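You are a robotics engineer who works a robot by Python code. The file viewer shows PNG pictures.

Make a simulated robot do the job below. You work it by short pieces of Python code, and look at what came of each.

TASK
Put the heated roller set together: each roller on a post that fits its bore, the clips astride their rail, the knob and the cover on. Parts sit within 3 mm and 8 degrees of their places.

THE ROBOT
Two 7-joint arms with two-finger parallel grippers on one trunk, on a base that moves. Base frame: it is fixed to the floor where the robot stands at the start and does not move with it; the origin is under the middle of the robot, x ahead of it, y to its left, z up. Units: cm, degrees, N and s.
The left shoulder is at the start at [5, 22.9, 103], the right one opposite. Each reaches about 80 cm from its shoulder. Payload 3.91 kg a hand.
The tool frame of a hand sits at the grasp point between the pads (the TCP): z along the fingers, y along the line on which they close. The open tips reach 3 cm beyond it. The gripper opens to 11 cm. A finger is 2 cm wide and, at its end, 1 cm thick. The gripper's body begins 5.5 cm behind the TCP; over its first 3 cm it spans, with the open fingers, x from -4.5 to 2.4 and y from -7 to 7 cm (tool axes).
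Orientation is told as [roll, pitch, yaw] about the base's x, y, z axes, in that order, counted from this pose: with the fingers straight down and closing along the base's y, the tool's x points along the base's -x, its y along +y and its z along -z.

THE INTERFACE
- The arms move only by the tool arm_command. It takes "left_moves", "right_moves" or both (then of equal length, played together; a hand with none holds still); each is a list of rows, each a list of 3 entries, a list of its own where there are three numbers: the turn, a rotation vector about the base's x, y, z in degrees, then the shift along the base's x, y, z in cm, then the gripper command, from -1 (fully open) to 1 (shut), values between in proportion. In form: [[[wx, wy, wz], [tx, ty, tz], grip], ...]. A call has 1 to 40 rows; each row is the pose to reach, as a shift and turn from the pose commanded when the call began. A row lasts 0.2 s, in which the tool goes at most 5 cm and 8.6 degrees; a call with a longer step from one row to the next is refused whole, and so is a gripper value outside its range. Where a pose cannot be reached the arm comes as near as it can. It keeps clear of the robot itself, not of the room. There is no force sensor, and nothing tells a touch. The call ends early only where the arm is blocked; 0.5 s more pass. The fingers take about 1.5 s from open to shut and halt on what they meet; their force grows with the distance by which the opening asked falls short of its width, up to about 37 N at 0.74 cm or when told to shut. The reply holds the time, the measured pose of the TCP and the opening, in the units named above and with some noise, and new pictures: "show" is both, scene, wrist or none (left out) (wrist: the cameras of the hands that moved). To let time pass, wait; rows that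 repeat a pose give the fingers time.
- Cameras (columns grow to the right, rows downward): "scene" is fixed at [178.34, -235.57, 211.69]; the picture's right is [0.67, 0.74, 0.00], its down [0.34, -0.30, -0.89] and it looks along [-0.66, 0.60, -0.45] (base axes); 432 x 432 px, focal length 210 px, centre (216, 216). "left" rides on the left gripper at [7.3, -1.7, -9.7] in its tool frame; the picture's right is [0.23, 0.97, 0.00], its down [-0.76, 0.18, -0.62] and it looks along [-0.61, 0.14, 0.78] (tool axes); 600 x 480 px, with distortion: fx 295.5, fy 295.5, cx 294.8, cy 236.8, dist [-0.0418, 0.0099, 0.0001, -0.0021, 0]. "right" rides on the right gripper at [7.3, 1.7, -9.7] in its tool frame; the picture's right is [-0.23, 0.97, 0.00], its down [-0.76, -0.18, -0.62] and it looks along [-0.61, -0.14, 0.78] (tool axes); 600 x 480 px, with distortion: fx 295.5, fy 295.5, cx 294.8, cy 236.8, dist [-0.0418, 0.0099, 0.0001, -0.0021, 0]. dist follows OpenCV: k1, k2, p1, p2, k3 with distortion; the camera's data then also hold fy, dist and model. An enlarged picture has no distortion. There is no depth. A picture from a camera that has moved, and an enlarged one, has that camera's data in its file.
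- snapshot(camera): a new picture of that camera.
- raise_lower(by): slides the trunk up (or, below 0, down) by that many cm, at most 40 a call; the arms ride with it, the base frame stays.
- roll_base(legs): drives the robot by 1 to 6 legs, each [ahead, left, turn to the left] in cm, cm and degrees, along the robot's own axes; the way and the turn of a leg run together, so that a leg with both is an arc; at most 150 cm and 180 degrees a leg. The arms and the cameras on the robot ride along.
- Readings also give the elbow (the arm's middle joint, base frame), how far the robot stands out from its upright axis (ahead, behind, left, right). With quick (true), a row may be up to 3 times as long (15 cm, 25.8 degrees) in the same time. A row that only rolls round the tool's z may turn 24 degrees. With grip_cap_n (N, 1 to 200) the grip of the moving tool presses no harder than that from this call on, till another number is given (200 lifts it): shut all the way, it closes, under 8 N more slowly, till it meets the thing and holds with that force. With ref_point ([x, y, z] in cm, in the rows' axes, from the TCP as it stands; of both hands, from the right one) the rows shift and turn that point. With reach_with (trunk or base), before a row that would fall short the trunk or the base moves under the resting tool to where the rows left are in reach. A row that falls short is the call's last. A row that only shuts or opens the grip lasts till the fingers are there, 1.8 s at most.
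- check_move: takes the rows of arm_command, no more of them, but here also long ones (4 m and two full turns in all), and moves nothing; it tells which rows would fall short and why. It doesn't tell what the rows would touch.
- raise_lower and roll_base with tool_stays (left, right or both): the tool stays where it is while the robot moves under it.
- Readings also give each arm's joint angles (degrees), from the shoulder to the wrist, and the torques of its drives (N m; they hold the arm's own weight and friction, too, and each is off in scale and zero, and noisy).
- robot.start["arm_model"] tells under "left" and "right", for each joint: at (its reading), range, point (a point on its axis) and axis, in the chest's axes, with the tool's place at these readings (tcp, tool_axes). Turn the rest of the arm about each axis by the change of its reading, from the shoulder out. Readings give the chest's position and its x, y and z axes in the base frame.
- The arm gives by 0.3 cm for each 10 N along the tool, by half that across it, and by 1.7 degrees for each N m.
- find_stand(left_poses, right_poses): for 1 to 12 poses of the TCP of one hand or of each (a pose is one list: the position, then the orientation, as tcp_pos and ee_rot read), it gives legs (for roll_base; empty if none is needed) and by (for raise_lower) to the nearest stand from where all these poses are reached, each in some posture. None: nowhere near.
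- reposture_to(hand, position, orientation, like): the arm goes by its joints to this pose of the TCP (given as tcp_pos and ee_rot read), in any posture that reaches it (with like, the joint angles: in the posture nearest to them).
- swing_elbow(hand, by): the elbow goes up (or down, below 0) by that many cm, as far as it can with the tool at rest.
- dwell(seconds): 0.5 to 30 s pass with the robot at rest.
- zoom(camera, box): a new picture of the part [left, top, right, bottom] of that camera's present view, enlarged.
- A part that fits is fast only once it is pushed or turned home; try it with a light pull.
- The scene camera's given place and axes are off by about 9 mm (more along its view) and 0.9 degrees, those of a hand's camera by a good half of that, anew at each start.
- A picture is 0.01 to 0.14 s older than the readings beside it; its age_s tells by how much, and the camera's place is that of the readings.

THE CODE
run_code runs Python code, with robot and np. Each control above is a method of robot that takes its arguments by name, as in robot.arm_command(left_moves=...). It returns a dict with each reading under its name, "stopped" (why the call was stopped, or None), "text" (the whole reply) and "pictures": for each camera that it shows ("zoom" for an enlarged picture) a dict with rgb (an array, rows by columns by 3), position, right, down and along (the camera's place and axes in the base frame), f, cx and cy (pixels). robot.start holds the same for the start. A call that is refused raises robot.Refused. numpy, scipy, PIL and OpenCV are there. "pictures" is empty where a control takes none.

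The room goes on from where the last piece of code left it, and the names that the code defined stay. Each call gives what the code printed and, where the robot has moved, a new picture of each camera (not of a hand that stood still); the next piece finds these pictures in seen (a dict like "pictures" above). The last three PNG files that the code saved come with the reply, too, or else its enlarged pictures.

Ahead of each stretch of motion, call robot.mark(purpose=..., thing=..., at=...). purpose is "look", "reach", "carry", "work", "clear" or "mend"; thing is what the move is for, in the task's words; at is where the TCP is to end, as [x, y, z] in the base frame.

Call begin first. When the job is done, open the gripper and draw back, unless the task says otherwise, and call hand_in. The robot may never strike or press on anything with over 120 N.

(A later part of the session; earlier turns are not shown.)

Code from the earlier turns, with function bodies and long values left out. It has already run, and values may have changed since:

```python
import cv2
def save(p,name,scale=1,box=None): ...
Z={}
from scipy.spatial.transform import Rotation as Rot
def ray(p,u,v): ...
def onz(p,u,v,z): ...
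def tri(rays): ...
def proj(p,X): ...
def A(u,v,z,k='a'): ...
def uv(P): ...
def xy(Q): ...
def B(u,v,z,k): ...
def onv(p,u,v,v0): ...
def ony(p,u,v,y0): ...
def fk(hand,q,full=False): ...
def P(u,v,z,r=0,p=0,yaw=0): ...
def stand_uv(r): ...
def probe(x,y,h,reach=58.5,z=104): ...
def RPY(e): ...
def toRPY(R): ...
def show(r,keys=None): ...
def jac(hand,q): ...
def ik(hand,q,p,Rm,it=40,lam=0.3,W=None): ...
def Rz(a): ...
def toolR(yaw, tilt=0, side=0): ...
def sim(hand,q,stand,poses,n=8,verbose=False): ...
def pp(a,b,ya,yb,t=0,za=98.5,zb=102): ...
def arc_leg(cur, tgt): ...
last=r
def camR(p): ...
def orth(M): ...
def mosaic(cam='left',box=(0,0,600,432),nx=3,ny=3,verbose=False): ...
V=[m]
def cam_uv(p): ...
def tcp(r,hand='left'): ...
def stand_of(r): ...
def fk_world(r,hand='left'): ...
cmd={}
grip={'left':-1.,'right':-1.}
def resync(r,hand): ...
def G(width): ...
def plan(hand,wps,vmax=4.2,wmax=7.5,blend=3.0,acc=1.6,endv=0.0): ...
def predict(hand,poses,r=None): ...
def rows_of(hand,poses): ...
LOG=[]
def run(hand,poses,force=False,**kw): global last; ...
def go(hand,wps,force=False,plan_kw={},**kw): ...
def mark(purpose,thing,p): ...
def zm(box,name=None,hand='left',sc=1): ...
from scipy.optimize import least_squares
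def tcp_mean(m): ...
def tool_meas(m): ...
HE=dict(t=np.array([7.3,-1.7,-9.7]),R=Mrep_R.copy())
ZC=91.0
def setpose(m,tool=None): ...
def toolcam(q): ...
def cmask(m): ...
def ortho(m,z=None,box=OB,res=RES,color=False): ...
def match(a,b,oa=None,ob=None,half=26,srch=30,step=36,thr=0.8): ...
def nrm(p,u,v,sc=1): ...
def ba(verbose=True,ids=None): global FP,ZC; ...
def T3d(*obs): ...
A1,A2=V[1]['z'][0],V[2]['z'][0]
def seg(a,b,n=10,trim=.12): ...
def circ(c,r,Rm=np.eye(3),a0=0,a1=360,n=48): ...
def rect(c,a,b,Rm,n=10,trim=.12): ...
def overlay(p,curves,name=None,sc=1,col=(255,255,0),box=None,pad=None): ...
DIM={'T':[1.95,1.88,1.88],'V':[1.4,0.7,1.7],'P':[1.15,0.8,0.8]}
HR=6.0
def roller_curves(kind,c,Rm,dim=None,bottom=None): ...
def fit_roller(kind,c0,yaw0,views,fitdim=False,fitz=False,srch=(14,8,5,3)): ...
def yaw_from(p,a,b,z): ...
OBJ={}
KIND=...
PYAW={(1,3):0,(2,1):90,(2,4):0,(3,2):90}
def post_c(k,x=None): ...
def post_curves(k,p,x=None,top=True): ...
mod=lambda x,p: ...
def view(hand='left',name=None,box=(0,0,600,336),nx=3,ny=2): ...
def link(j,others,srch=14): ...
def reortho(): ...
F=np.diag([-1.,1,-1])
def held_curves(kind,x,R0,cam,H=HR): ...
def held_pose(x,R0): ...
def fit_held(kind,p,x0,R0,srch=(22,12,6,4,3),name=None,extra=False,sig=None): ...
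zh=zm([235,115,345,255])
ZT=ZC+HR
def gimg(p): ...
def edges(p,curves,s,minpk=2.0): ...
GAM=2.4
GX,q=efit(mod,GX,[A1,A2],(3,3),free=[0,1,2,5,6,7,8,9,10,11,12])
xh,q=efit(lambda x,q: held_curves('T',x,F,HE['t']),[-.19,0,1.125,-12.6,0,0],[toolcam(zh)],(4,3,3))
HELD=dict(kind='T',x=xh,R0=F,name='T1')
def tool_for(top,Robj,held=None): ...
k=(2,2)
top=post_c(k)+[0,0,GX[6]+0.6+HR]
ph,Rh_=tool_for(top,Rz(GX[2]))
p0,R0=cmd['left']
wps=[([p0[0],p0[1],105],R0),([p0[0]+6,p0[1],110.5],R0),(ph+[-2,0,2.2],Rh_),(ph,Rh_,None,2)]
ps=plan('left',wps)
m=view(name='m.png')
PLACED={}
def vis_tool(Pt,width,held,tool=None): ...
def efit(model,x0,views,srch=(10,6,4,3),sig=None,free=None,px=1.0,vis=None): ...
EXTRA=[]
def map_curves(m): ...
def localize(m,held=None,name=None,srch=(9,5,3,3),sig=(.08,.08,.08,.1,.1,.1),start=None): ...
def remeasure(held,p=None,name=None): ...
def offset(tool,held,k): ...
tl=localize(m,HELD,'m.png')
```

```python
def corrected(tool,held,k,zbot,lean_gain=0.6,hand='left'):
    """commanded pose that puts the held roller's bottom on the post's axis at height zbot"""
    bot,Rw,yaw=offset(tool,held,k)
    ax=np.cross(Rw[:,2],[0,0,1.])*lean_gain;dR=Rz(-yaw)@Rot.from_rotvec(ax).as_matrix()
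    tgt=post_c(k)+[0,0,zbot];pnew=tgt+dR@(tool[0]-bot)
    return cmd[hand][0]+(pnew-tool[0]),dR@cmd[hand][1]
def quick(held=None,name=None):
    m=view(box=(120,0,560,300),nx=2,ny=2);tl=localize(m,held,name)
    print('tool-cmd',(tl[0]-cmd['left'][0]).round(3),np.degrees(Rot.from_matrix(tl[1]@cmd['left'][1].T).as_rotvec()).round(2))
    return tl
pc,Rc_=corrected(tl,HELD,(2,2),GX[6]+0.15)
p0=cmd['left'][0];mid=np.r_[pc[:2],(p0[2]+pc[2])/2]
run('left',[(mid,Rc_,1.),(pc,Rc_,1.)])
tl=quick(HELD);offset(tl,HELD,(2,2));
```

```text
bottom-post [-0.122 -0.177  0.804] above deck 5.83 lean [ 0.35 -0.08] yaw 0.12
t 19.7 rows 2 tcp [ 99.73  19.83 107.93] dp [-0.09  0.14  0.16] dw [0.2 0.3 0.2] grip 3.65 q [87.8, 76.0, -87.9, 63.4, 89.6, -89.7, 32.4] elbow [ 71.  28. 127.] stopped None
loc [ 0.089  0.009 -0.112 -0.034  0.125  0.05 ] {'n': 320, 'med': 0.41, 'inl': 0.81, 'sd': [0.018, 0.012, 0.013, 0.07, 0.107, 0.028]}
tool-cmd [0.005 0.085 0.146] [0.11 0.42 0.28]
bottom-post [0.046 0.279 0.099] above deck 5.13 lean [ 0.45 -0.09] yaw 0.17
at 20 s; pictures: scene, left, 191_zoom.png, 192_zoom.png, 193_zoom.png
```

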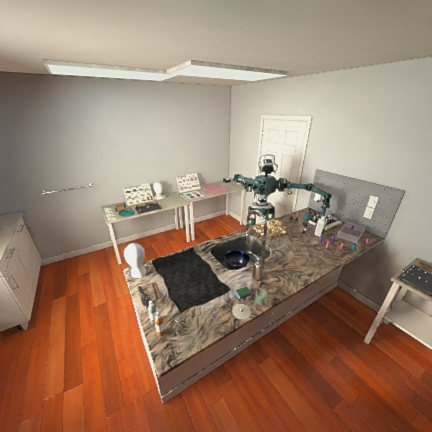

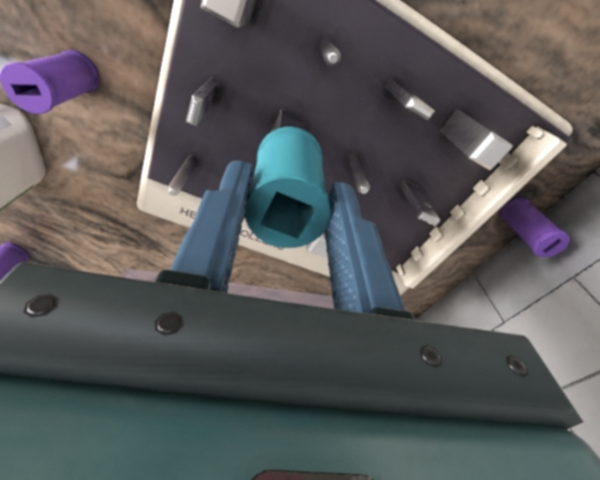

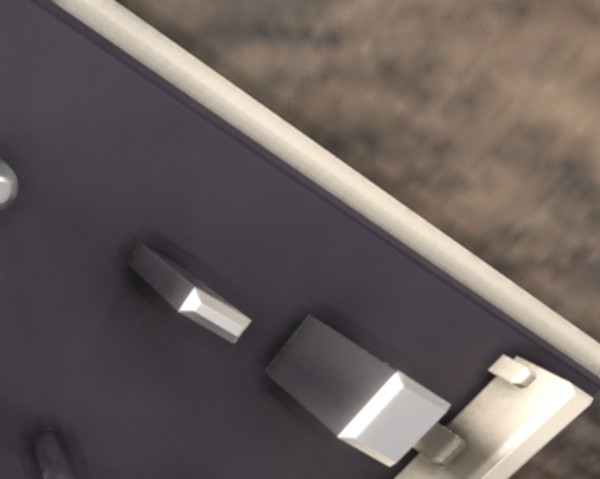

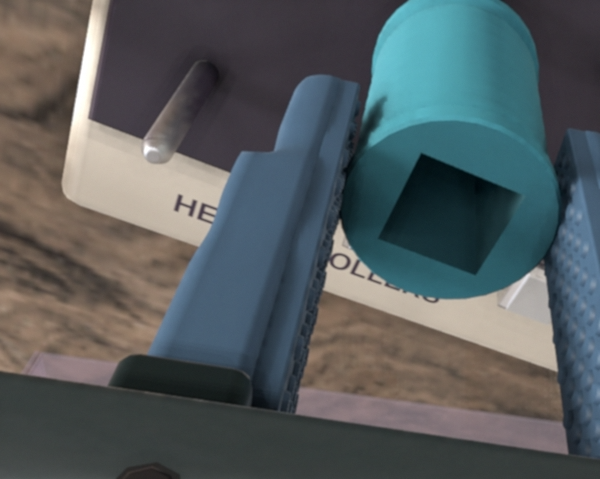

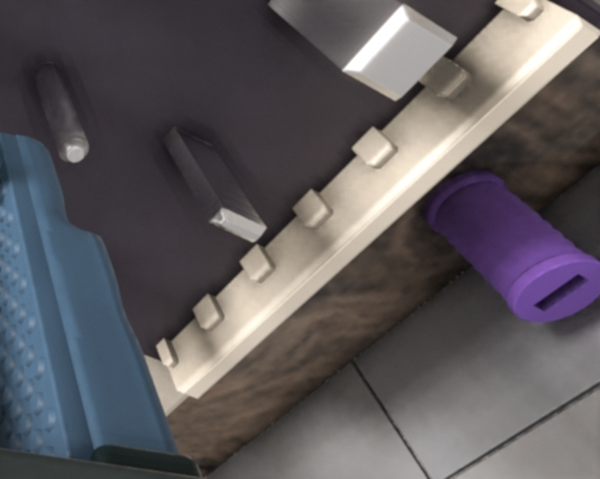

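```python
prev=None
for hand,(p,Rm),r in LOG:
    st=stand_of(r);C=np.array([st[0],st[1],st[3]]);Rb=Rz(st[2]);q=np.array(r['left_joint angles'],float)
    qi,_,_=ik('left',q,Rb.T@(p-C),Rb.T@Rm,lam=.01)
    print(r['t'],'q-qcmd',(q-qi).round(2),'chest',np.round(st,2),'torque',r['left_joint torques'],'fk-tcp',(fk_world(r)[0]-tcp(r)[0]).round(2))
q=np.array(LOG[-2][2]['left_joint angles'],float);st=stand_of(LOG[-2][2]);Rb=Rz(st[2])
p0,R0=fk('left',q);dp=Rb.T@(LOG[-1][1][0]-LOG[-2][1][0]);dR=Rb.T@LOG[-1][1][1]@LOG[-2][1][1].T@Rb
print('expected dq',(ik('left',q,p0+dp,dR@R0,lam=.01)[0]-q).round(2),'got',np.array(LOG[-1][2]['left_joint angles'])-q)
print(rows_of('left',[(*cmd['left'],1)]), LOG[-1][1][0]-LOG[-2][1][0])
print(LOG[-1][2]['text'])
for i in range(3):
    p=robot.snapshot(camera='left')['pictures']['left'];print(uv(p['position']),p['along'],p['age_s'])
print(V[-1]['rep'][0])
```

```text
10.3 q-qcmd [ 0.25 -0.13  0.25 -0.51  0.24 -0.06 -0.38] chest [ 30.68  -8.97 -32.08 127.2 ] torque [8.83, -3.15, 4.81, -0.43, -0.14, 0.03, -0.03] fk-tcp [-0.01 -0.14  0.1 ]
12.3 q-qcmd [ 0.04  0.32  0.05  0.4   0.12 -0.08 -0.18] chest [ 30.58  -9.   -32.08 126.77] torque [0.37, -1.62, 4.16, -0.03, 0.0, 0.07, -0.01] fk-tcp [-0.1 -0.1  0. ]
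15.9 q-qcmd [ 0.03 -0.01 -0.23  0.11 -0.    0.28 -0.04] chest [ 30.7   -8.82 -32.08 126.81] torque [-0.58, 0.31, 4.25, 1.25, 0.03, 0.05, -0.06] fk-tcp [-0.02  0.08 -0.17]
18.8 q-qcmd [ 0.36  0.04  0.13  0.67 -0.1  -0.58  0.77] chest [ 30.69  -9.03 -32.08 127.47] torque [14.06, 0.37, 5.05, 0.09, 0.09, -0.07, -0.01] fk-tcp [ 0.02 -0.1   0.09]
19.7 q-qcmd [ 0.32 -0.1   0.1  -0.13 -0.05 -0.68  0.23] chest [ 30.69  -9.02 -32.08 127.47] torque [14.19, 1.08, 5.03, 0.43, 0.04, 0.01, -0.06] fk-tcp [ 0.03 -0.16  0.1 ]
expected dq [-0.77  0.08 -0.28 -0.26  0.25  1.22 -0.46] got [-0.9 -0.1 -0.2 -1.1  0.3  1.1 -1. ]
[[[0.0, 0.0, 0.0], [0.0, 0.0, 0.0], 1.0]] [ 0.09598542  0.1839401  -0.65484435]
t: 19.7
left_tcp_pos: [101.67, 1.32, 107.93]
left_ee_rot: [0.1, 0.0, 2.4]
left_grip_width: 3.65
left_joint angles: [87.8, 76.0, -87.9, 63.4, 89.6, -89.7, 32.4]
left_joint torques: [14.19, 1.08, 5.03, 0.43, 0.04, 0.01, -0.06]
left_elbow: [74.66, 14.5, 127.02]
right_tcp_pos: [45.09, -45.37, 122.77]
right_ee_rot: [0.1, 23.8, -42.6]
right_grip_width: 10.97
right_joint angles: [125.4, 33.3, -109.5, 106.4, -39.8, 93.5, -114.1]
right_joint torques: [11.26, -0.59, 4.95, -2.87, 0.36, 0.15, -0.01]
right_elbow: [22.78, -61.28, 142.55]
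left joints allow a turn about the tool's z of: [200.0, -140.0]
trunk travel left (down, up): [-49.4, 0.9]
robot x, y, heading: [28.64, -14.33, -42.7]
stands out: [48.9, 29.5, 66.6, 44.9]
chest position: [28.53, -14.46, 127.47]
chest axes: [[0.7363, -0.6766, 0.0], [0.6766, 0.7363, -0.0001], [0.0, 0.0001, 1.0]]
[ 92.88054343  16.54315124 117.66      ] [ 0.6015  0.1672 -0.7812] 0.025
[ 92.88054343  16.54315124 117.66      ] [ 0.6015  0.1672 -0.7812] 0.025
[ 92.88054343  16.54315124 117.66      ] [ 0.6015  0.1672 -0.7812] 0.025
[ 92.88054343  16.54315124 117.66      ]
at 20 s; pictures: none, as the robot has not moved
```

```python
pc,Rc_=corrected(tl,HELD,(2,2),GX[6]+0.05)
run('left',[(pc,Rc_,1.)])
tl=quick(HELD,'m.png');offset(tl,HELD,(2,2));
```

```text
bottom-post [0.046 0.279 0.099] above deck 5.13 lean [ 0.45 -0.09] yaw 0.17
t 20.1 rows 1 tcp [ 99.59  19.22 107.79] dp [-0.14 -0.19  0.07] dw [-0.2  0.1 -0.2] grip 3.65 q [87.5, 76.4, -87.8, 64.9, 89.6, -89.0, 32.9] elbow [ 71.  28. 127.] stopped None
loc [ 0.066  0.073 -0.049  0.012  0.031  0.109] {'n': 342, 'med': 0.48, 'inl': 0.82, 'sd': [0.014, 0.011, 0.012, 0.063, 0.079, 0.027]}
tool-cmd [-0.072 -0.058  0.098] [-0.09  0.14 -0.06]
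bottom-post [-0.042 -0.17   0.003] above deck 5.03 lean [-0.1   0.17] yaw -0.34
at 20 s; pictures: scene, left, m.png
```

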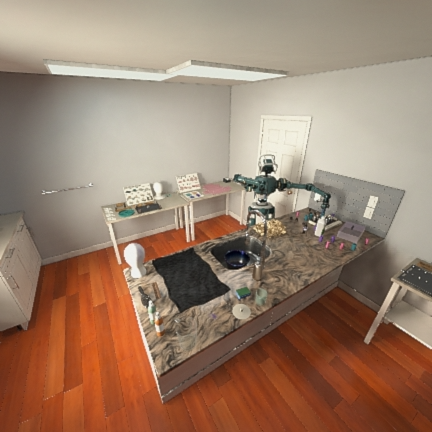

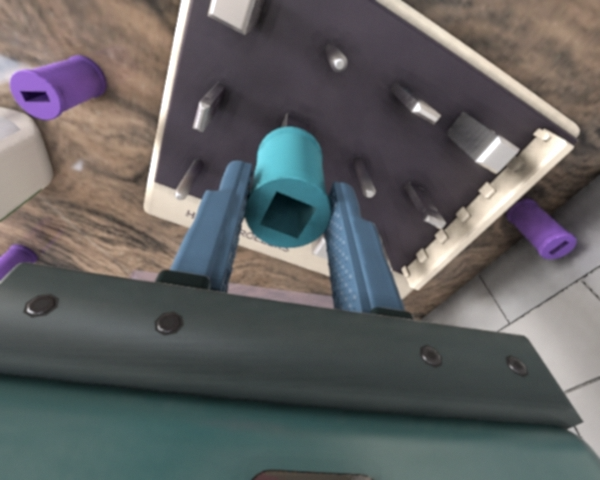

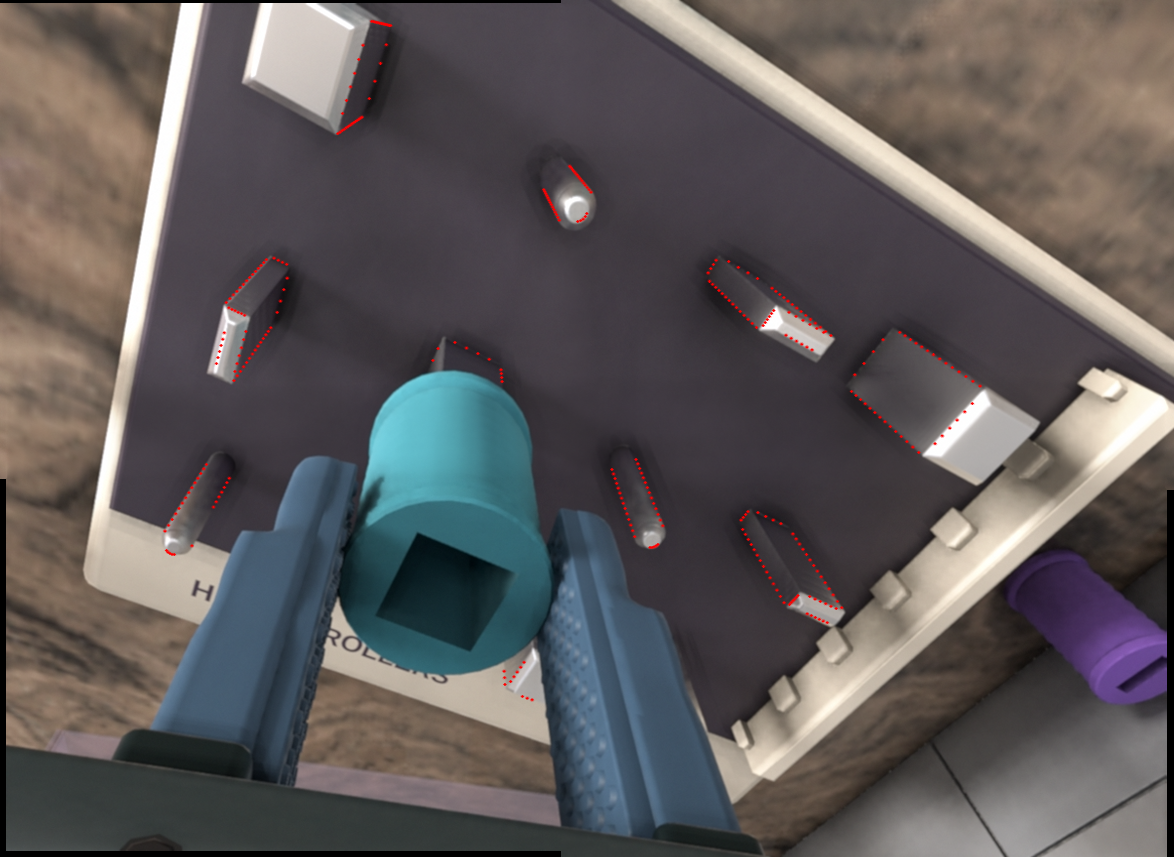

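```python
BIAS=np.array([-0.04,-0.03,0.12])
def aim(tool,held,k,zbot,gain=0.0,hand='left'):
    """command that centres the roller, taking tool = command + BIAS (+ gain * present error)"""
    c,Rr=held_pose(held['x'],held['R0']);Rc=cmd[hand][1];Rw=Rc@Rr
    per={'T':90,'V':180,'P':360}[held['kind']];yaw=np.degrees(np.arctan2(Rw[1,0],Rw[0,0]))-GX[2]-PYAW.get(k,0);yaw=(yaw+per/2)%per-per/2
    if held['kind']=='P': yaw=0
    Rn=Rz(-yaw)@Rot.from_rotvec(np.cross(Rw[:,2],[0,0,1.])).as_matrix()@Rc
    e=BIAS+gain*(tool[0]-cmd[hand][0]-BIAS)
    return post_c(k)+[0,0,zbot]-Rn@(c-Rr[:,2]*HR)-e,Rn
pc,Rc_=aim(tl,HELD,(2,2),GX[6]);print(pc-cmd['left'][0])
mark('carry','teal roller',pc-[0,0,5])
run('left',[(pc-[0,0,d],Rc_,1.) for d in (0,.15,.35,.65,1.2)])
tl=quick(HELD,'m.png');remeasure(HELD,name='c.png');offset(tl,HELD,(2,2));print(last['left_joint torques'])
```

```text
[ 0.02249172  0.11989943 -0.02436884]
t 21.4 rows 5 tcp [ 99.88  19.5  106.5 ] dp [ 0.12 -0.03  0.  ] dw [-0.1 -0.1  0.1] grip 3.65 q [85.8, 76.3, -88.0, 64.2, 90.1, -87.2, 33.0] elbow [ 71.  28. 127.] stopped None
loc [-0.016  0.023 -0.07  -0.035  0.175  0.003] {'n': 338, 'med': 0.43, 'inl': 0.83, 'sd': [0.014, 0.01, 0.011, 0.063, 0.098, 0.023]}
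tool-cmd [-0.     0.023  0.039] [-0.19  0.06  0.18]
held [ -0.186  -0.015   1.112 -12.641  -0.141   0.303] {'n': 116, 'med': 0.25, 'inl': 0.93, 'sd': [0.008, 0.004, 0.011, 0.381, 0.099, 0.067]}
bottom-post [ 0.032  0.03  -1.28 ] above deck 3.75 lean [0.06 0.2 ] yaw 0.16
[13.53, 0.73, 4.98, -0.02, 0.06, 0.05, -0.08]
at 21 s; pictures: scene, left, m.png, c.png
```

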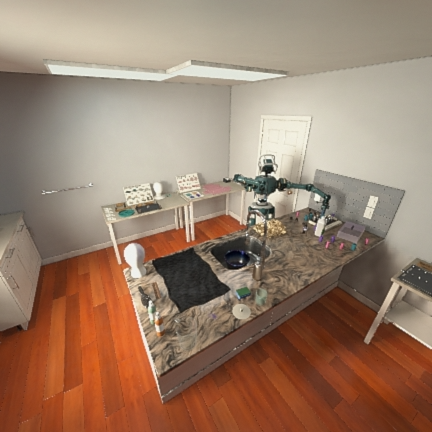

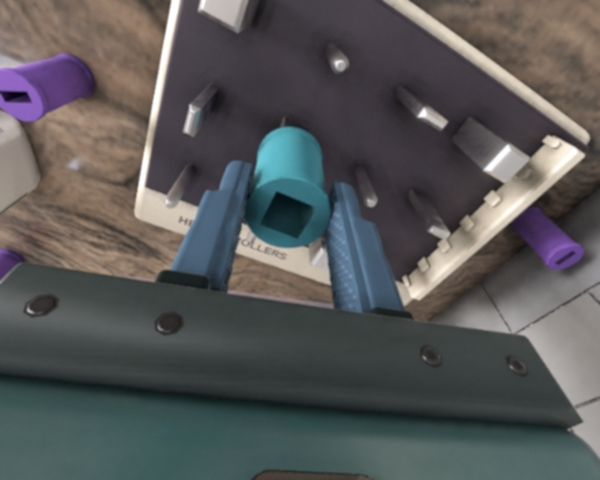

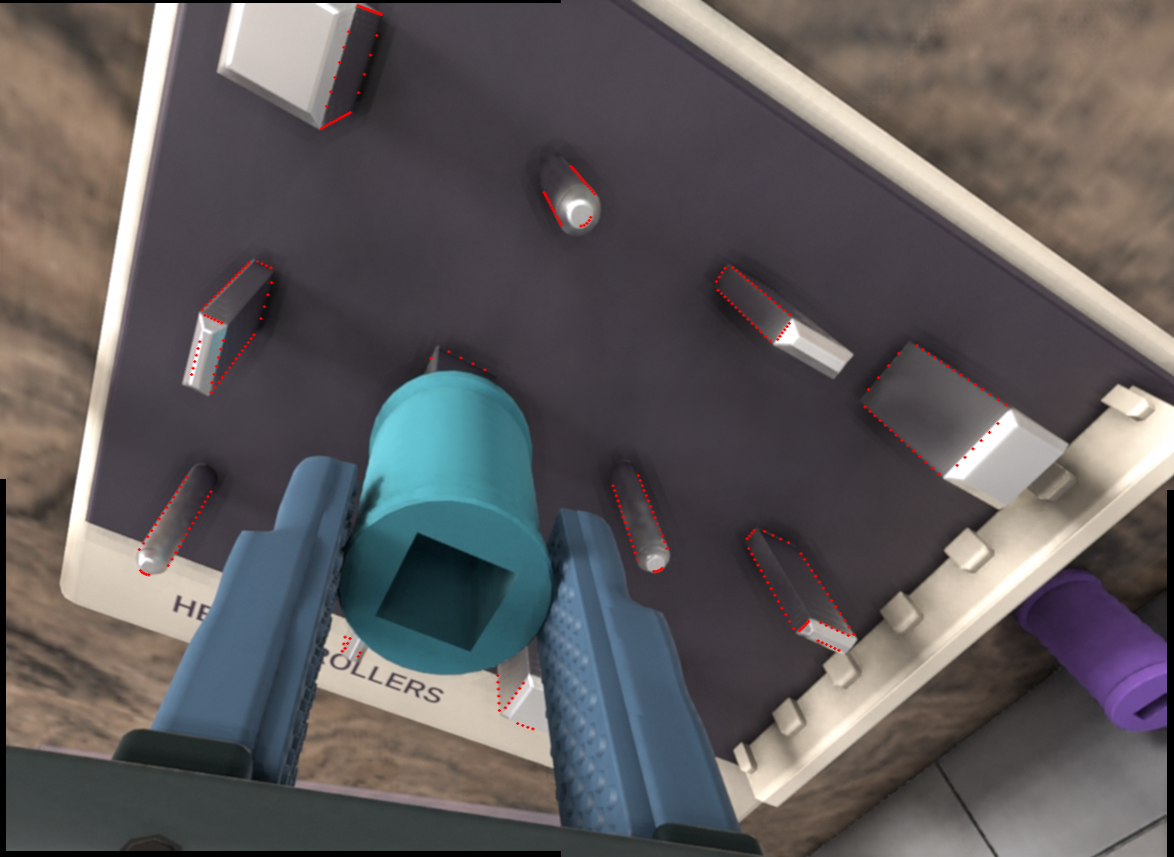

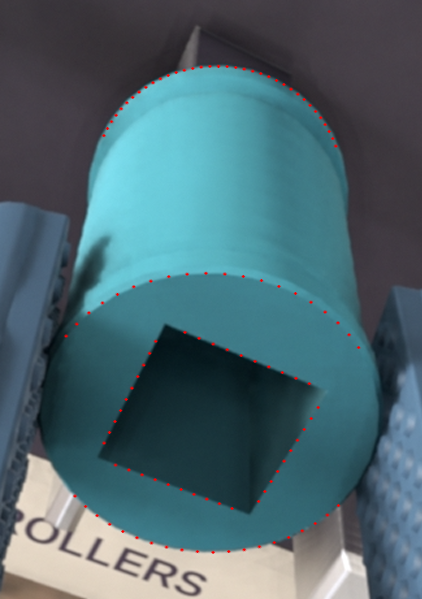

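```python
p0=cmd['left'][0].copy()
run('left',[(p0-[0,0,d],Rc_,1.) for d in (.6,1.6,2.6,3.3,3.75,4.0)])
tl=quick(HELD,'m.png');remeasure(HELD,name='c.png');offset(tl,HELD,(2,2));print(last['left_joint torques'])
```

```text
t 22.9 rows 6 tcp [ 99.74  19.39 102.66] dp [-0.02 -0.14  0.16] dw [-0.2  0.3  0. ] grip 3.65 q [80.7, 74.9, -88.8, 62.2, 91.8, -81.8, 32.0] elbow [ 71.  28. 126.] stopped None
loc [ 0.061  0.034  0.084 -0.004  0.087  0.059] {'n': 334, 'med': 0.43, 'inl': 0.78, 'sd': [0.007, 0.005, 0.008, 0.052, 0.078, 0.024]}
tool-cmd [ 0.046 -0.053  0.274] [-0.23  0.32  0.05]
held [ -0.193  -0.013   1.121 -12.81   -0.053   0.399] {'n': 116, 'med': 0.2, 'inl': 0.94, 'sd': [0.008, 0.004, 0.012, 0.37, 0.077, 0.065]}
bottom-post [ 0.046 -0.06  -5.054] above deck -0.02 lean [0.38 0.34] yaw -0.13
[13.04, 1.53, 4.87, -0.88, -0.25, 1.36, -0.08]
at 23 s; pictures: scene, left, m.png, c.png
```

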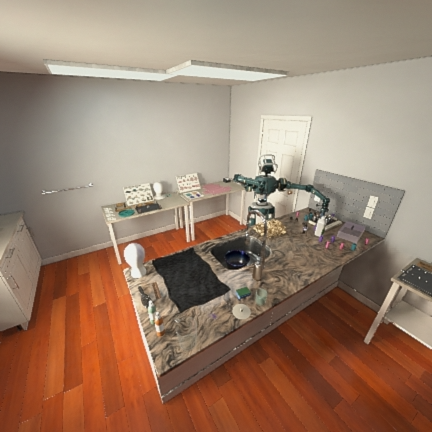

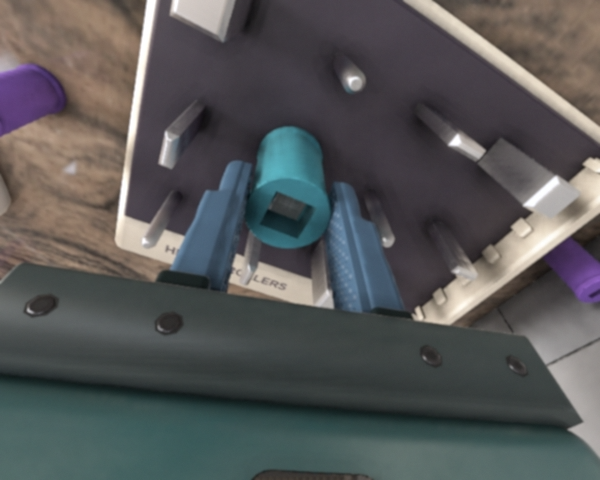

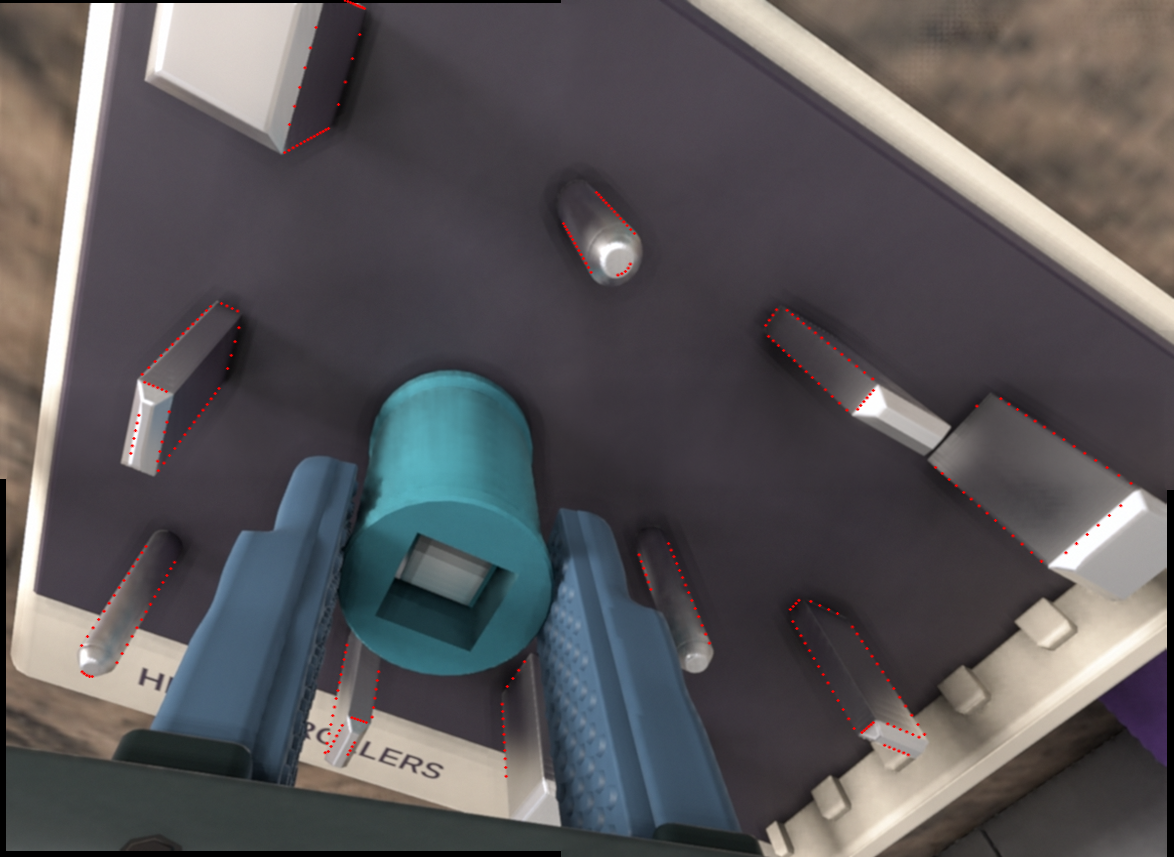

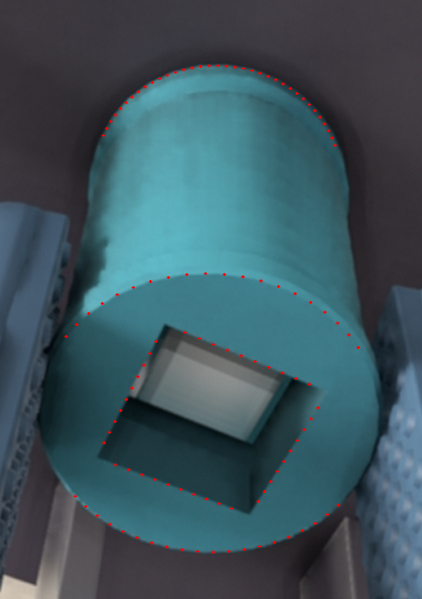

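```python
def grid_ortho(m,z,box,res=0.03,step=1,lab=2):
    a=ortho(m,z,box,res,color=True).copy()
    for u in np.arange(np.ceil(box[0]/step)*step,box[2],step):
        x=int(round((u-box[0])/res));ov=a.copy();cv2.line(ov,(x,0),(x,a.shape[0]),(255,255,0),1);a=cv2.addWeighted(ov,.25,a,.75,0)
        if round(u/step)%lab==0: cv2.putText(a,'%g'%round(u,1),(x+2,12),0,.42,(255,255,0),1,cv2.LINE_AA)
    for v in np.arange(np.ceil(box[1]/step)*step,box[3],step):
        y=int(round((v-box[1])/res));ov=a.copy();cv2.line(ov,(0,y),(a.shape[1],y),(255,255,0),1);a=cv2.addWeighted(ov,.25,a,.75,0)
        if round(v/step)%lab==0: cv2.putText(a,'%g'%round(v,1),(2,y-2),0,.42,(255,255,0),1,cv2.LINE_AA)
    return a
bx=(94,-18,120,10)
save(np.hstack([grid_ortho(V[i],ZC,bx,.045) for i in(0,1,4)]),'m.png')
print('dropper top',T3d((V[0],1369,709),(V[1],383,336)))
sc0=cam_uv(Z['a']);print('bottle cap',T3d((V[0],1665,1175),(sc0,626/2.3,305/2.3)))
print('wall',[onz(V[2],*p,ZC).round(2) for p in[(1630,180),(1330,530),(1228,645)]],[onz(V[4],*p,ZC).round(2) for p in[(1615,475),(1285,735),(1130,858)]])
save(np.vstack([grid_ortho(V[4],z,(89,33,112,42),.016,1,1) for z in(97.85,95.68)]),'c.png')
```

```text
dropper top (array([98.91233778, -7.31566178, 98.92886907]), array([0.008, 0.008]))
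bottle cap (array([111.71750346,  -3.35380362, 112.81768174]), array([0.68, 0.68]))
wall [array([60.33, 49.25, 91.45]), array([75.98, 49.55, 91.45]), array([83.71, 49.51, 91.45])] [array([91.59, 49.63, 91.45]), array([107.28,  49.41,  91.45]), array([118.54,  49.32,  91.45])]
at 23 s; pictures: m.png, c.png
```

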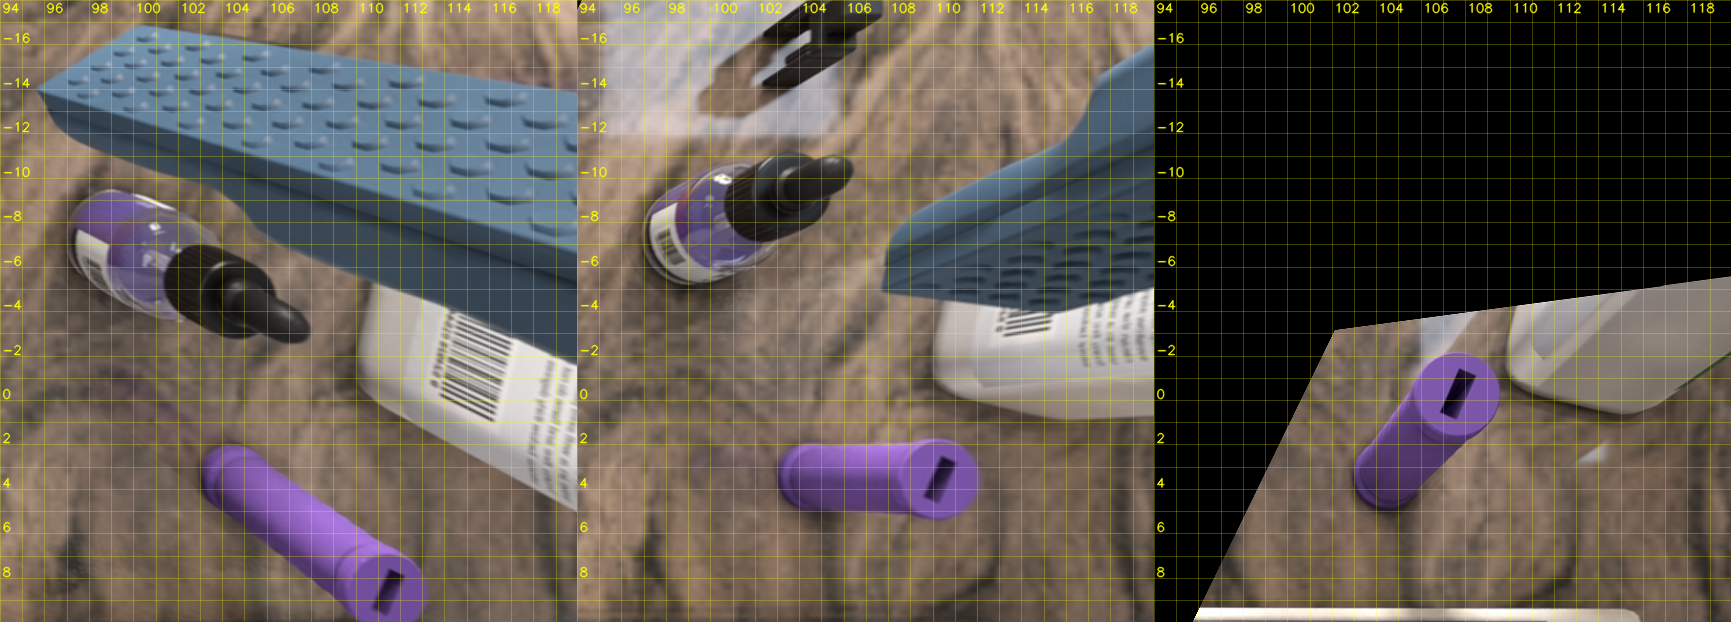

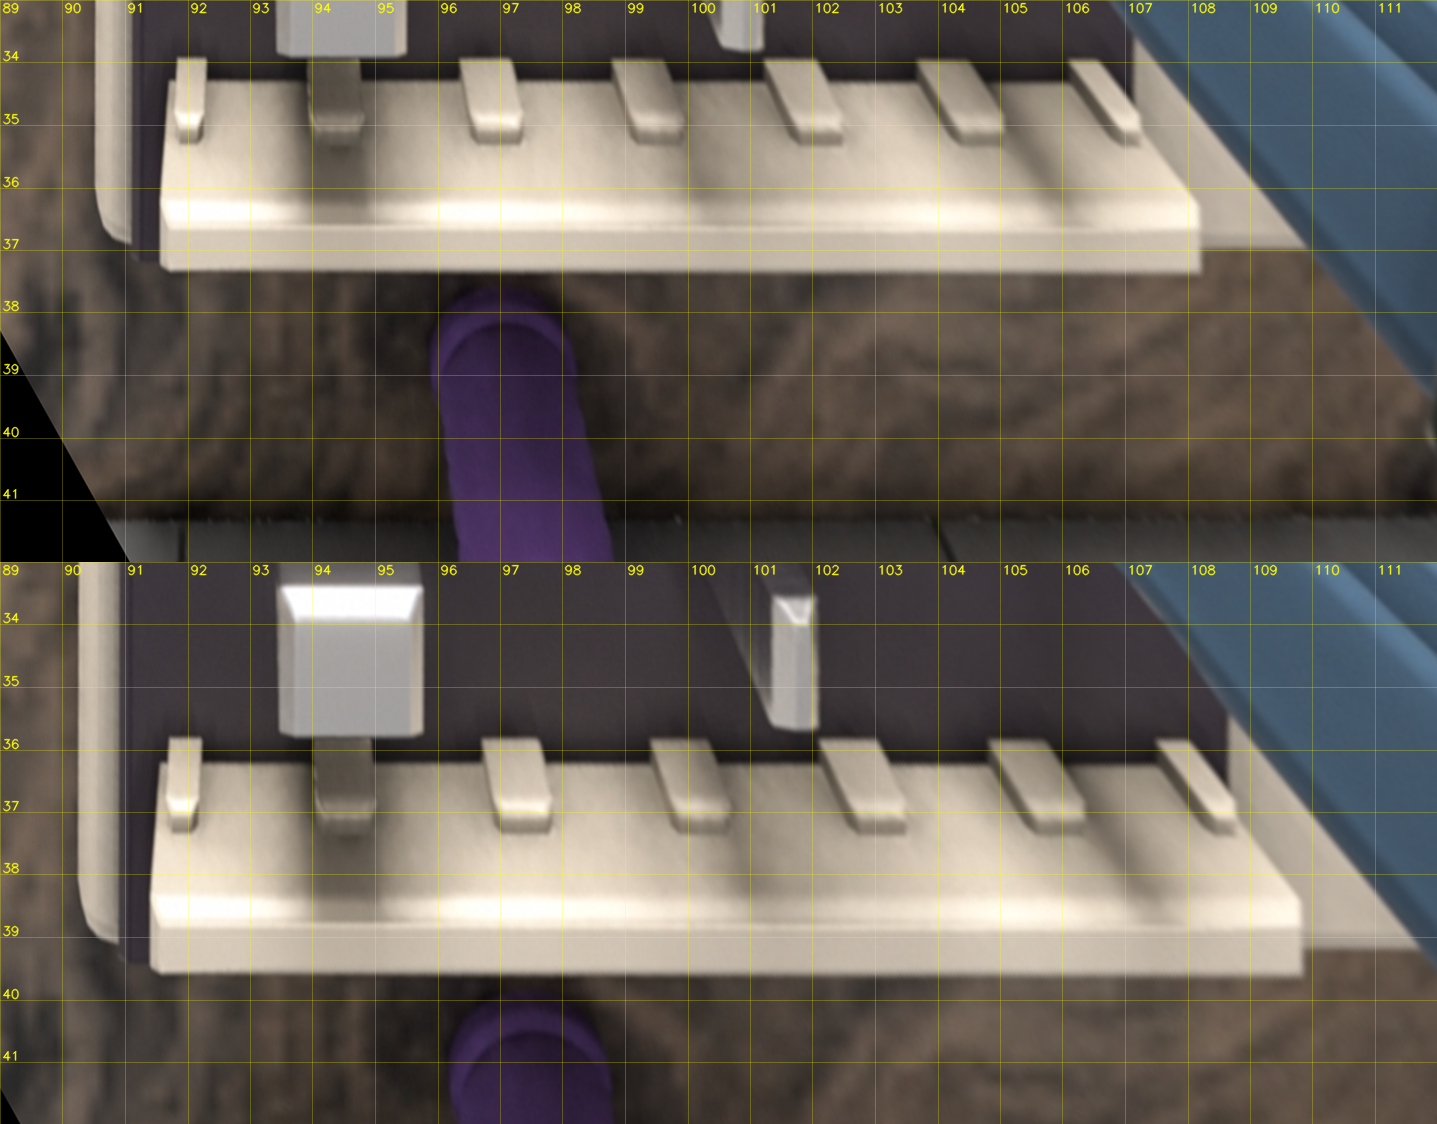

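```python
OPENW={'T':5.3,'V':4.5,'P':3.8};RELW={'T':4.6,'V':3.8,'P':3.1}
def release(width,up=4.3,thing='roller',hand='left'):
    p0,R0=cmd[hand];return [(p0.copy(),R0,G(width))]
def pick_poses(name,yaw,tilt=0,side=0,via=(),relw=None,up=4.3,depth=1.0,above=6,hand='left',openw=None):
    o=OBJ[name];kind=name[0];Rg=toolR(yaw,tilt,side);pg=np.array([o[0],o[1],ZT+depth])-BIAS*[1,1,.5]
    p0,R0=cmd[hand];g0=grip[hand];pre=[];wps=[]
    if relw is not None:
        pre=[(p0.copy(),R0,G(relw))];grip[hand]=G(relw);wps=[(p0+[0,0,up],R0,G(relw),3)]
    ow=G(openw or OPENW[kind])
    wps+=[(np.array(v[0],float),v[1],ow) for v in via]+[(pg+[0,0,above],Rg,ow),(pg+[0,0,1],Rg,ow,2.5),(pg,Rg,ow,.6)]
    ps=pre+plan(hand,wps,blend=2.0);grip[hand]=g0
    return ps+[(pg,Rg,1.0)],pg,Rg
def after_pick(name,hand='left',save_as='c.png'):
    global HELD
    o=OBJ[name];kind=name[0];m=view(hand,box=(0,0,600,300),nx=2,ny=1);p,Rm=m['tool']
    c=Rm.T@(np.array([o[0],o[1],ZT])-p);R0=Rm.T@Rz(o[3]);c0=c.copy()
    c=c-Rm.T@np.r_[Rm[:2,1],0]*c[1]
    HELD=dict(kind=kind,x=np.r_[c,0,0,0],R0=R0,name=name);print('expected',c0.round(3))
    z=zm(held_box(HELD),hand=hand)
    x,_=efit(lambda x,q: held_curves(kind,x,R0,HE['t']),HELD['x'],[toolcam(z)],(20,12,6),free=[0,1,2]+([3] if kind!='P' else []),sig=np.array([.2,.1,.05,5,5,5]));HELD['x']=x
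    remeasure(HELD,z,save_as)
    c,Rr=held_pose(HELD['x'],R0);print('top in room',(p+Rm@c).round(2),'lean',np.degrees((Rm@Rr)[:2,2]).round(2))
def held_box(held,pad=14):
    t=toolcam(dict(f=295.5,cx=294.8,cy=236.8));c,Rr=held_pose(held['x'],held['R0']);r=DIM[held['kind']][0]
    q=proj(t,np.vstack([circ(c,r,Rr),circ(c-Rr[:,2]*HR,r,Rr)]));return [*(q.min(0)-pad),*(q.max(0)+pad)]
def remeasure(held,p=None,name=None,hand='left'):
    p=p or zm(held_box(held),hand=hand);x0=np.array(held['x']);kind=held['kind']
    x,q=efit(lambda x,q: held_curves(kind,x,held['R0'],HE['t']),x0,[toolcam(p)],(12,7,4,3),free=[i for i in range(6) if not(i==3 and kind=='P')],sig=np.array([.3,.3,.02,5,3,3]))
    print('held',x.round(3),{k:q[k] for k in('med','inl')});held['x']=x
    if name: overlay(toolcam(p),held_curves(kind,x,held['R0'],HE['t']),name,1.0,col=(255,0,0))
def run_split(hand,ps,marks,**kw):
    """one stretch in several calls, so that each part has its mark: marks = [(first row, purpose, thing)]"""
    pr=predict(hand,ps)
    if pr['err']>0.1 or pr['elbow_v']>40.5: print('NOT RUN',pr);raise RuntimeError('plan')
    for (i,pu,th),nx in zip(marks,[m_[0] for m_ in marks[1:]]+[len(ps)]):
        mark(pu,th,ps[nx-1][0]);run(hand,ps[i:nx],**kw)
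PLACED[(2,2)]='T'
ps,pg,Rg=pick_poses('T2',-10,relw=4.6,via=[([88,15.5,106.8],toolR(-6))])
print(predict('left',ps));print(np.round([p[0] for p in ps],1))
run_split('left',ps,[(0,'clear','teal roller'),(1,'reach','teal roller')])
after_pick('T2')
```

```text
{'err': np.float64(0.01), 'elbow_v': np.float64(34.7), 'elbow_z': np.float64(125.8), 'margin': array([ 85.,  51.,  50.,  33.,  72.,  27., 133.]), 'q': array([ 77.2,  93.5, -96.6, 109.2,  84.2, -71.4,  38.7]), 'n': 13}
[[ 99.8  19.5 102.5]
 [ 99.8  19.5 103.7]
 [ 99.5  19.4 106.1]
 [ 96.9  18.5 106.8]
 [ 93.   17.2 106.8]
 [ 89.2  15.9 106.8]
 [ 85.7  14.7 105.5]
 [ 83.9  14.2 103.7]
 [ 83.7  14.1 101.4]
 [ 83.7  14.1  99.6]
 [ 83.7  14.1  99. ]
 [ 83.7  14.1  98.4]
 [ 83.7  14.1  98.4]]
t 23.7 rows 1 tcp [ 99.87  19.53 102.63] dp [ 0.12 -0.    0.13] dw [-0.1 -0.   0. ] grip 4.57 q [80.6, 74.9, -88.8, 62.1, 91.5, -81.6, 32.0] elbow [ 71.  28. 126.] stopped None
t 27.3 rows 12 tcp [83.54 14.09 98.54] dp [-0.19 -0.01  0.15] dw [-0.3  0.1  0.1] grip 3.7 q [72.8, 93.9, -92.4, 109.8, 84.4, -71.2, 39.0] elbow [ 63.  34. 127.] stopped None
expected [-0.17  -0.023  1.119]
held [-0.138 -0.012  1.056 -0.322  0.412  0.173] {'med': 0.25, 'inl': 0.87}
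top in room [83.66 14.09 97.51] lean [0.24 0.38]
at 27 s; pictures: scene, left, c.png
```

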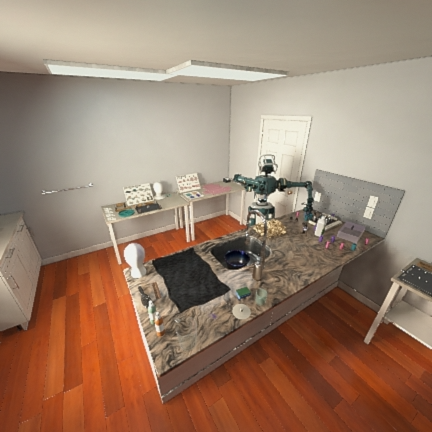

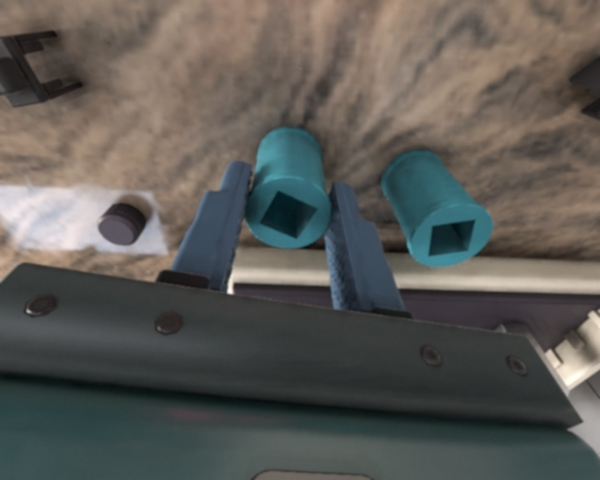

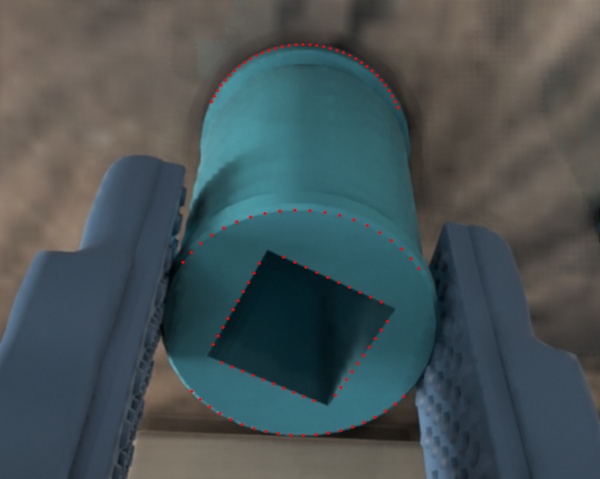

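```python
NAMES={'T':'teal roller','V':'purple roller','P':'pink roller'}
def carry_poses(k,via=(),yaw_add=0,lift=None,hand='left',hover=0.35,clear=1.6):
    held=HELD;c,Rr=held_pose(held['x'],held['R0']);Robj=Rz(GX[2]+PYAW.get(k,0)+yaw_add);Rt=Robj@Rr.T
    ph=post_c(k)+[0,0,GX[6]+hover]-Rt@(c-Rr[:,2]*HR)-BIAS;p0,R0=cmd[hand];zc=ph[2]+clear
    wps=[([p0[0],p0[1],lift or zc],R0)]+[(np.array(v[0],float),v[1]) for v in via]+[([ph[0],ph[1],zc],Rt),(ph,Rt,None,.6)]
    return plan(hand,wps,blend=3.0),ph,Rt
def carry(k,hand='left',**kw):
    global tl,TARGET
    ps,ph,Rt=carry_poses(k,hand=hand,**kw);TARGET=k;mark('carry',NAMES[HELD['kind']],ph-[0,0,5.4]);run(hand,ps)
    tl=quick(HELD,'m.png',hand);remeasure(HELD,name='c.png',hand=hand);offset(tl,HELD,k)
def quick(held=None,name=None,hand='left'):
    m=view(hand,box=(90,0,560,300),nx=2,ny=2);tl=localize(m,held,name)
    print('tool-cmd',(tl[0]-cmd[hand][0]).round(3),np.degrees(Rot.from_matrix(tl[1]@cmd[hand][1].T).as_rotvec()).round(2))
    return tl
def engage(hand='left',gain=0.3,depth=1.3):
    global tl
    pc,Rn=aim(tl,HELD,TARGET,GX[6],gain,hand);print('shift',(pc-cmd[hand][0]).round(3))
    run(hand,[(pc-[0,0,d],Rn,1.) for d in (-.15,.05,.3,.65,depth)])
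    tl=quick(HELD,'m.png',hand);remeasure(HELD,name='c.png',hand=hand);offset(tl,HELD,TARGET);print(last[hand+'_joint torques'])
def seat(hand='left',press=0.12):
    global tl
    bot,Rw,yaw=offset(tl,HELD,TARGET);p0,R0=cmd[hand];D=bot[2]-GX[5]+press
    run(hand,[(p0-[0,0,D*f],R0,1.) for f in (.16,.42,.68,.87,.96,1)])
    tl=quick(HELD,'m.png',hand);remeasure(HELD,name='c.png',hand=hand);offset(tl,HELD,TARGET);print(last[hand+'_joint torques'])
ps,ph,Rt=carry_poses((1,1));print(predict('left',ps),toRPY(Rt));print(np.round([p[0] for p in ps],1))
carry((1,1))
```

```text
{'err': np.float64(0.0), 'elbow_v': np.float64(35.0), 'elbow_z': np.float64(126.7), 'margin': array([ 87.,  50.,  56.,  31.,  73.,  22., 120.]), 'q': array([ 81.4,  81.3, -80.8,  85.7,  88.5, -90.8,  51.7]), 'n': 11} [ 0.19391613 -0.10357159 15.2815093 ]
[[ 83.7  14.1  99.6]
 [ 83.7  14.1 102.3]
 [ 83.7  14.1 106.3]
 [ 84.6  14.1 109.2]
 [ 87.3  14.  109.6]
 [ 90.3  14.  109.6]
 [ 92.8  13.9 109.6]
 [ 94.   13.9 109.5]
 [ 94.2  13.9 109.1]
 [ 94.2  13.9 108.6]
 [ 94.2  13.9 108. ]]
t 29.9 rows 11 tcp [ 94.1   13.94 108.2 ] dp [-0.13  0.03  0.21] dw [-0.2 -0.  -0.3] grip 3.7 q [79.8, 81.4, -79.7, 85.7, 88.4, -90.1, 51.3] elbow [ 69.  30. 127.] stopped None
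loc [ 0.046 -0.015 -0.019  0.043 -0.102  0.023] {'n': 241, 'med': 0.27, 'inl': 0.91, 'sd': [0.02, 0.018, 0.023, 0.083, 0.102, 0.038]}
tool-cmd [-0.015  0.066  0.133] [-0.11 -0.12 -0.22]
held [-0.129 -0.011  1.041 -0.205  0.224  0.414] {'med': 0.28, 'inl': 0.93}
bottom-post [0.001 0.093 0.378] above deck 5.41 lean [ 0.16 -0.01] yaw -0.10
at 30 s; pictures: scene, left, m.png, c.png
```

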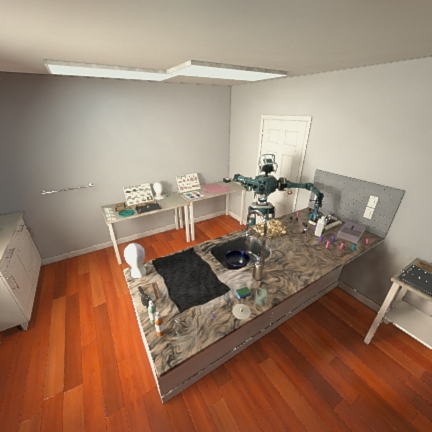

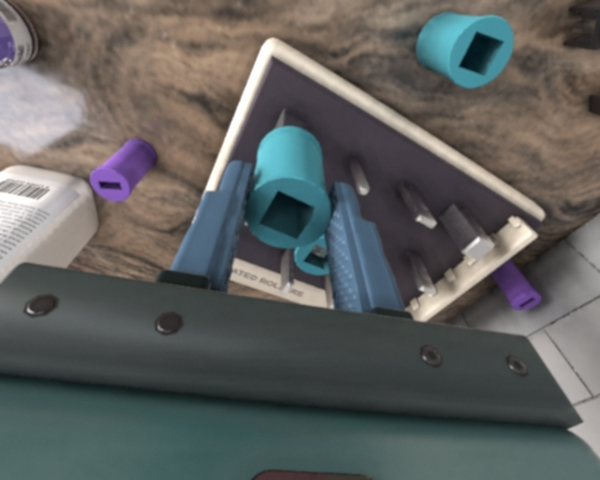

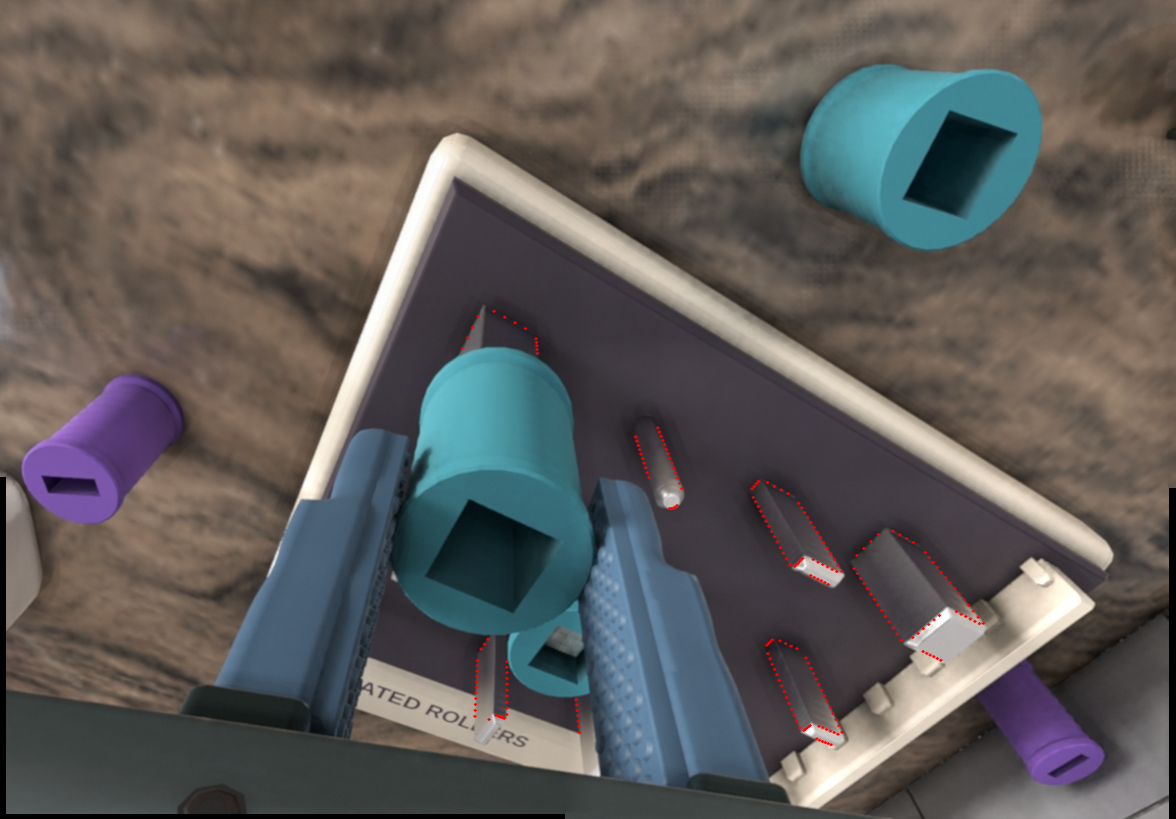

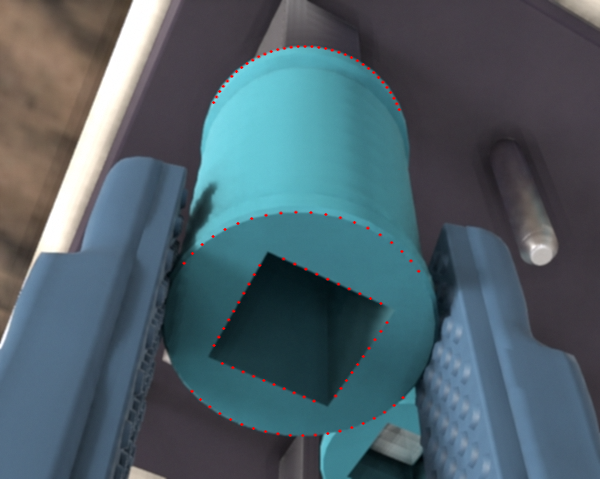

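```python
def insert(hand='left',gain=0.4):
    x0=HELD['x'].copy();engage(hand,gain)
    d=HELD['x']-x0;ez=(tl[0]-cmd[hand][0])[2]-BIAS[2]
    if ez<0.25 and np.abs(d[:3]).max()<0.12 and np.abs(d[4:6]).max()<1.5: seat(hand);return True
    print('NOT FREE',ez,d);return False
BIAS=np.array([-0.03,0.0,0.12])
insert()
```

```text
shift [-0.012 -0.053 -0.371]
t 31.1 rows 5 tcp [ 94.3   14.05 106.43] dp [0.08 0.19 0.11] dw [-0.2  0.2 -0.2] grip 3.7 q [77.8, 81.2, -80.4, 85.4, 88.4, -87.2, 51.2] elbow [ 69.  30. 127.] stopped None
loc [-0.028 -0.064 -0.048 -0.008 -0.005  0.077] {'n': 209, 'med': 0.24, 'inl': 0.85, 'sd': [0.016, 0.013, 0.023, 0.073, 0.074, 0.046]}
tool-cmd [0.029 0.074 0.118] [-0.17  0.2  -0.05]
held [-0.128 -0.012  1.038 -0.235  0.221  0.4  ] {'med': 0.25, 'inl': 0.92}
bottom-post [ 0.029  0.026 -1.305] above deck 3.72 lean [0.18 0.17] yaw -0.08
[11.78, 2.47, 5.18, -0.25, -0.5, 0.02, -0.02]
bottom-post [ 0.029  0.026 -1.305] above deck 3.72 lean [0.18 0.17] yaw -0.08
t 32.6 rows 6 tcp [ 94.24  13.85 102.71] dp [ 0.03 -0.01  0.23] dw [-0.1  0.1 -0.2] grip 3.7 q [73.5, 80.4, -82.1, 84.4, 88.0, -81.3, 51.1] elbow [ 69.  30. 126.] stopped None
loc [ 0.01   0.016 -0.02  -0.009 -0.04   0.055] {'n': 142, 'med': 0.28, 'inl': 0.85, 'sd': [0.017, 0.009, 0.019, 0.069, 0.098, 0.06]}
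tool-cmd [0.027 0.085 0.21 ] [-0.09  0.09 -0.07]
held [-0.133 -0.012  1.042 -0.322  0.377  0.43 ] {'med': 0.2, 'inl': 0.93}
bottom-post [ 0.047  0.032 -5.06 ] above deck -0.03 lean [0.07 0.24] yaw -0.18
[9.97, 2.94, 4.59, -0.66, -0.3, -0.04, -0.09]
at 33 s; pictures: scene, left, m.png, c.png
```

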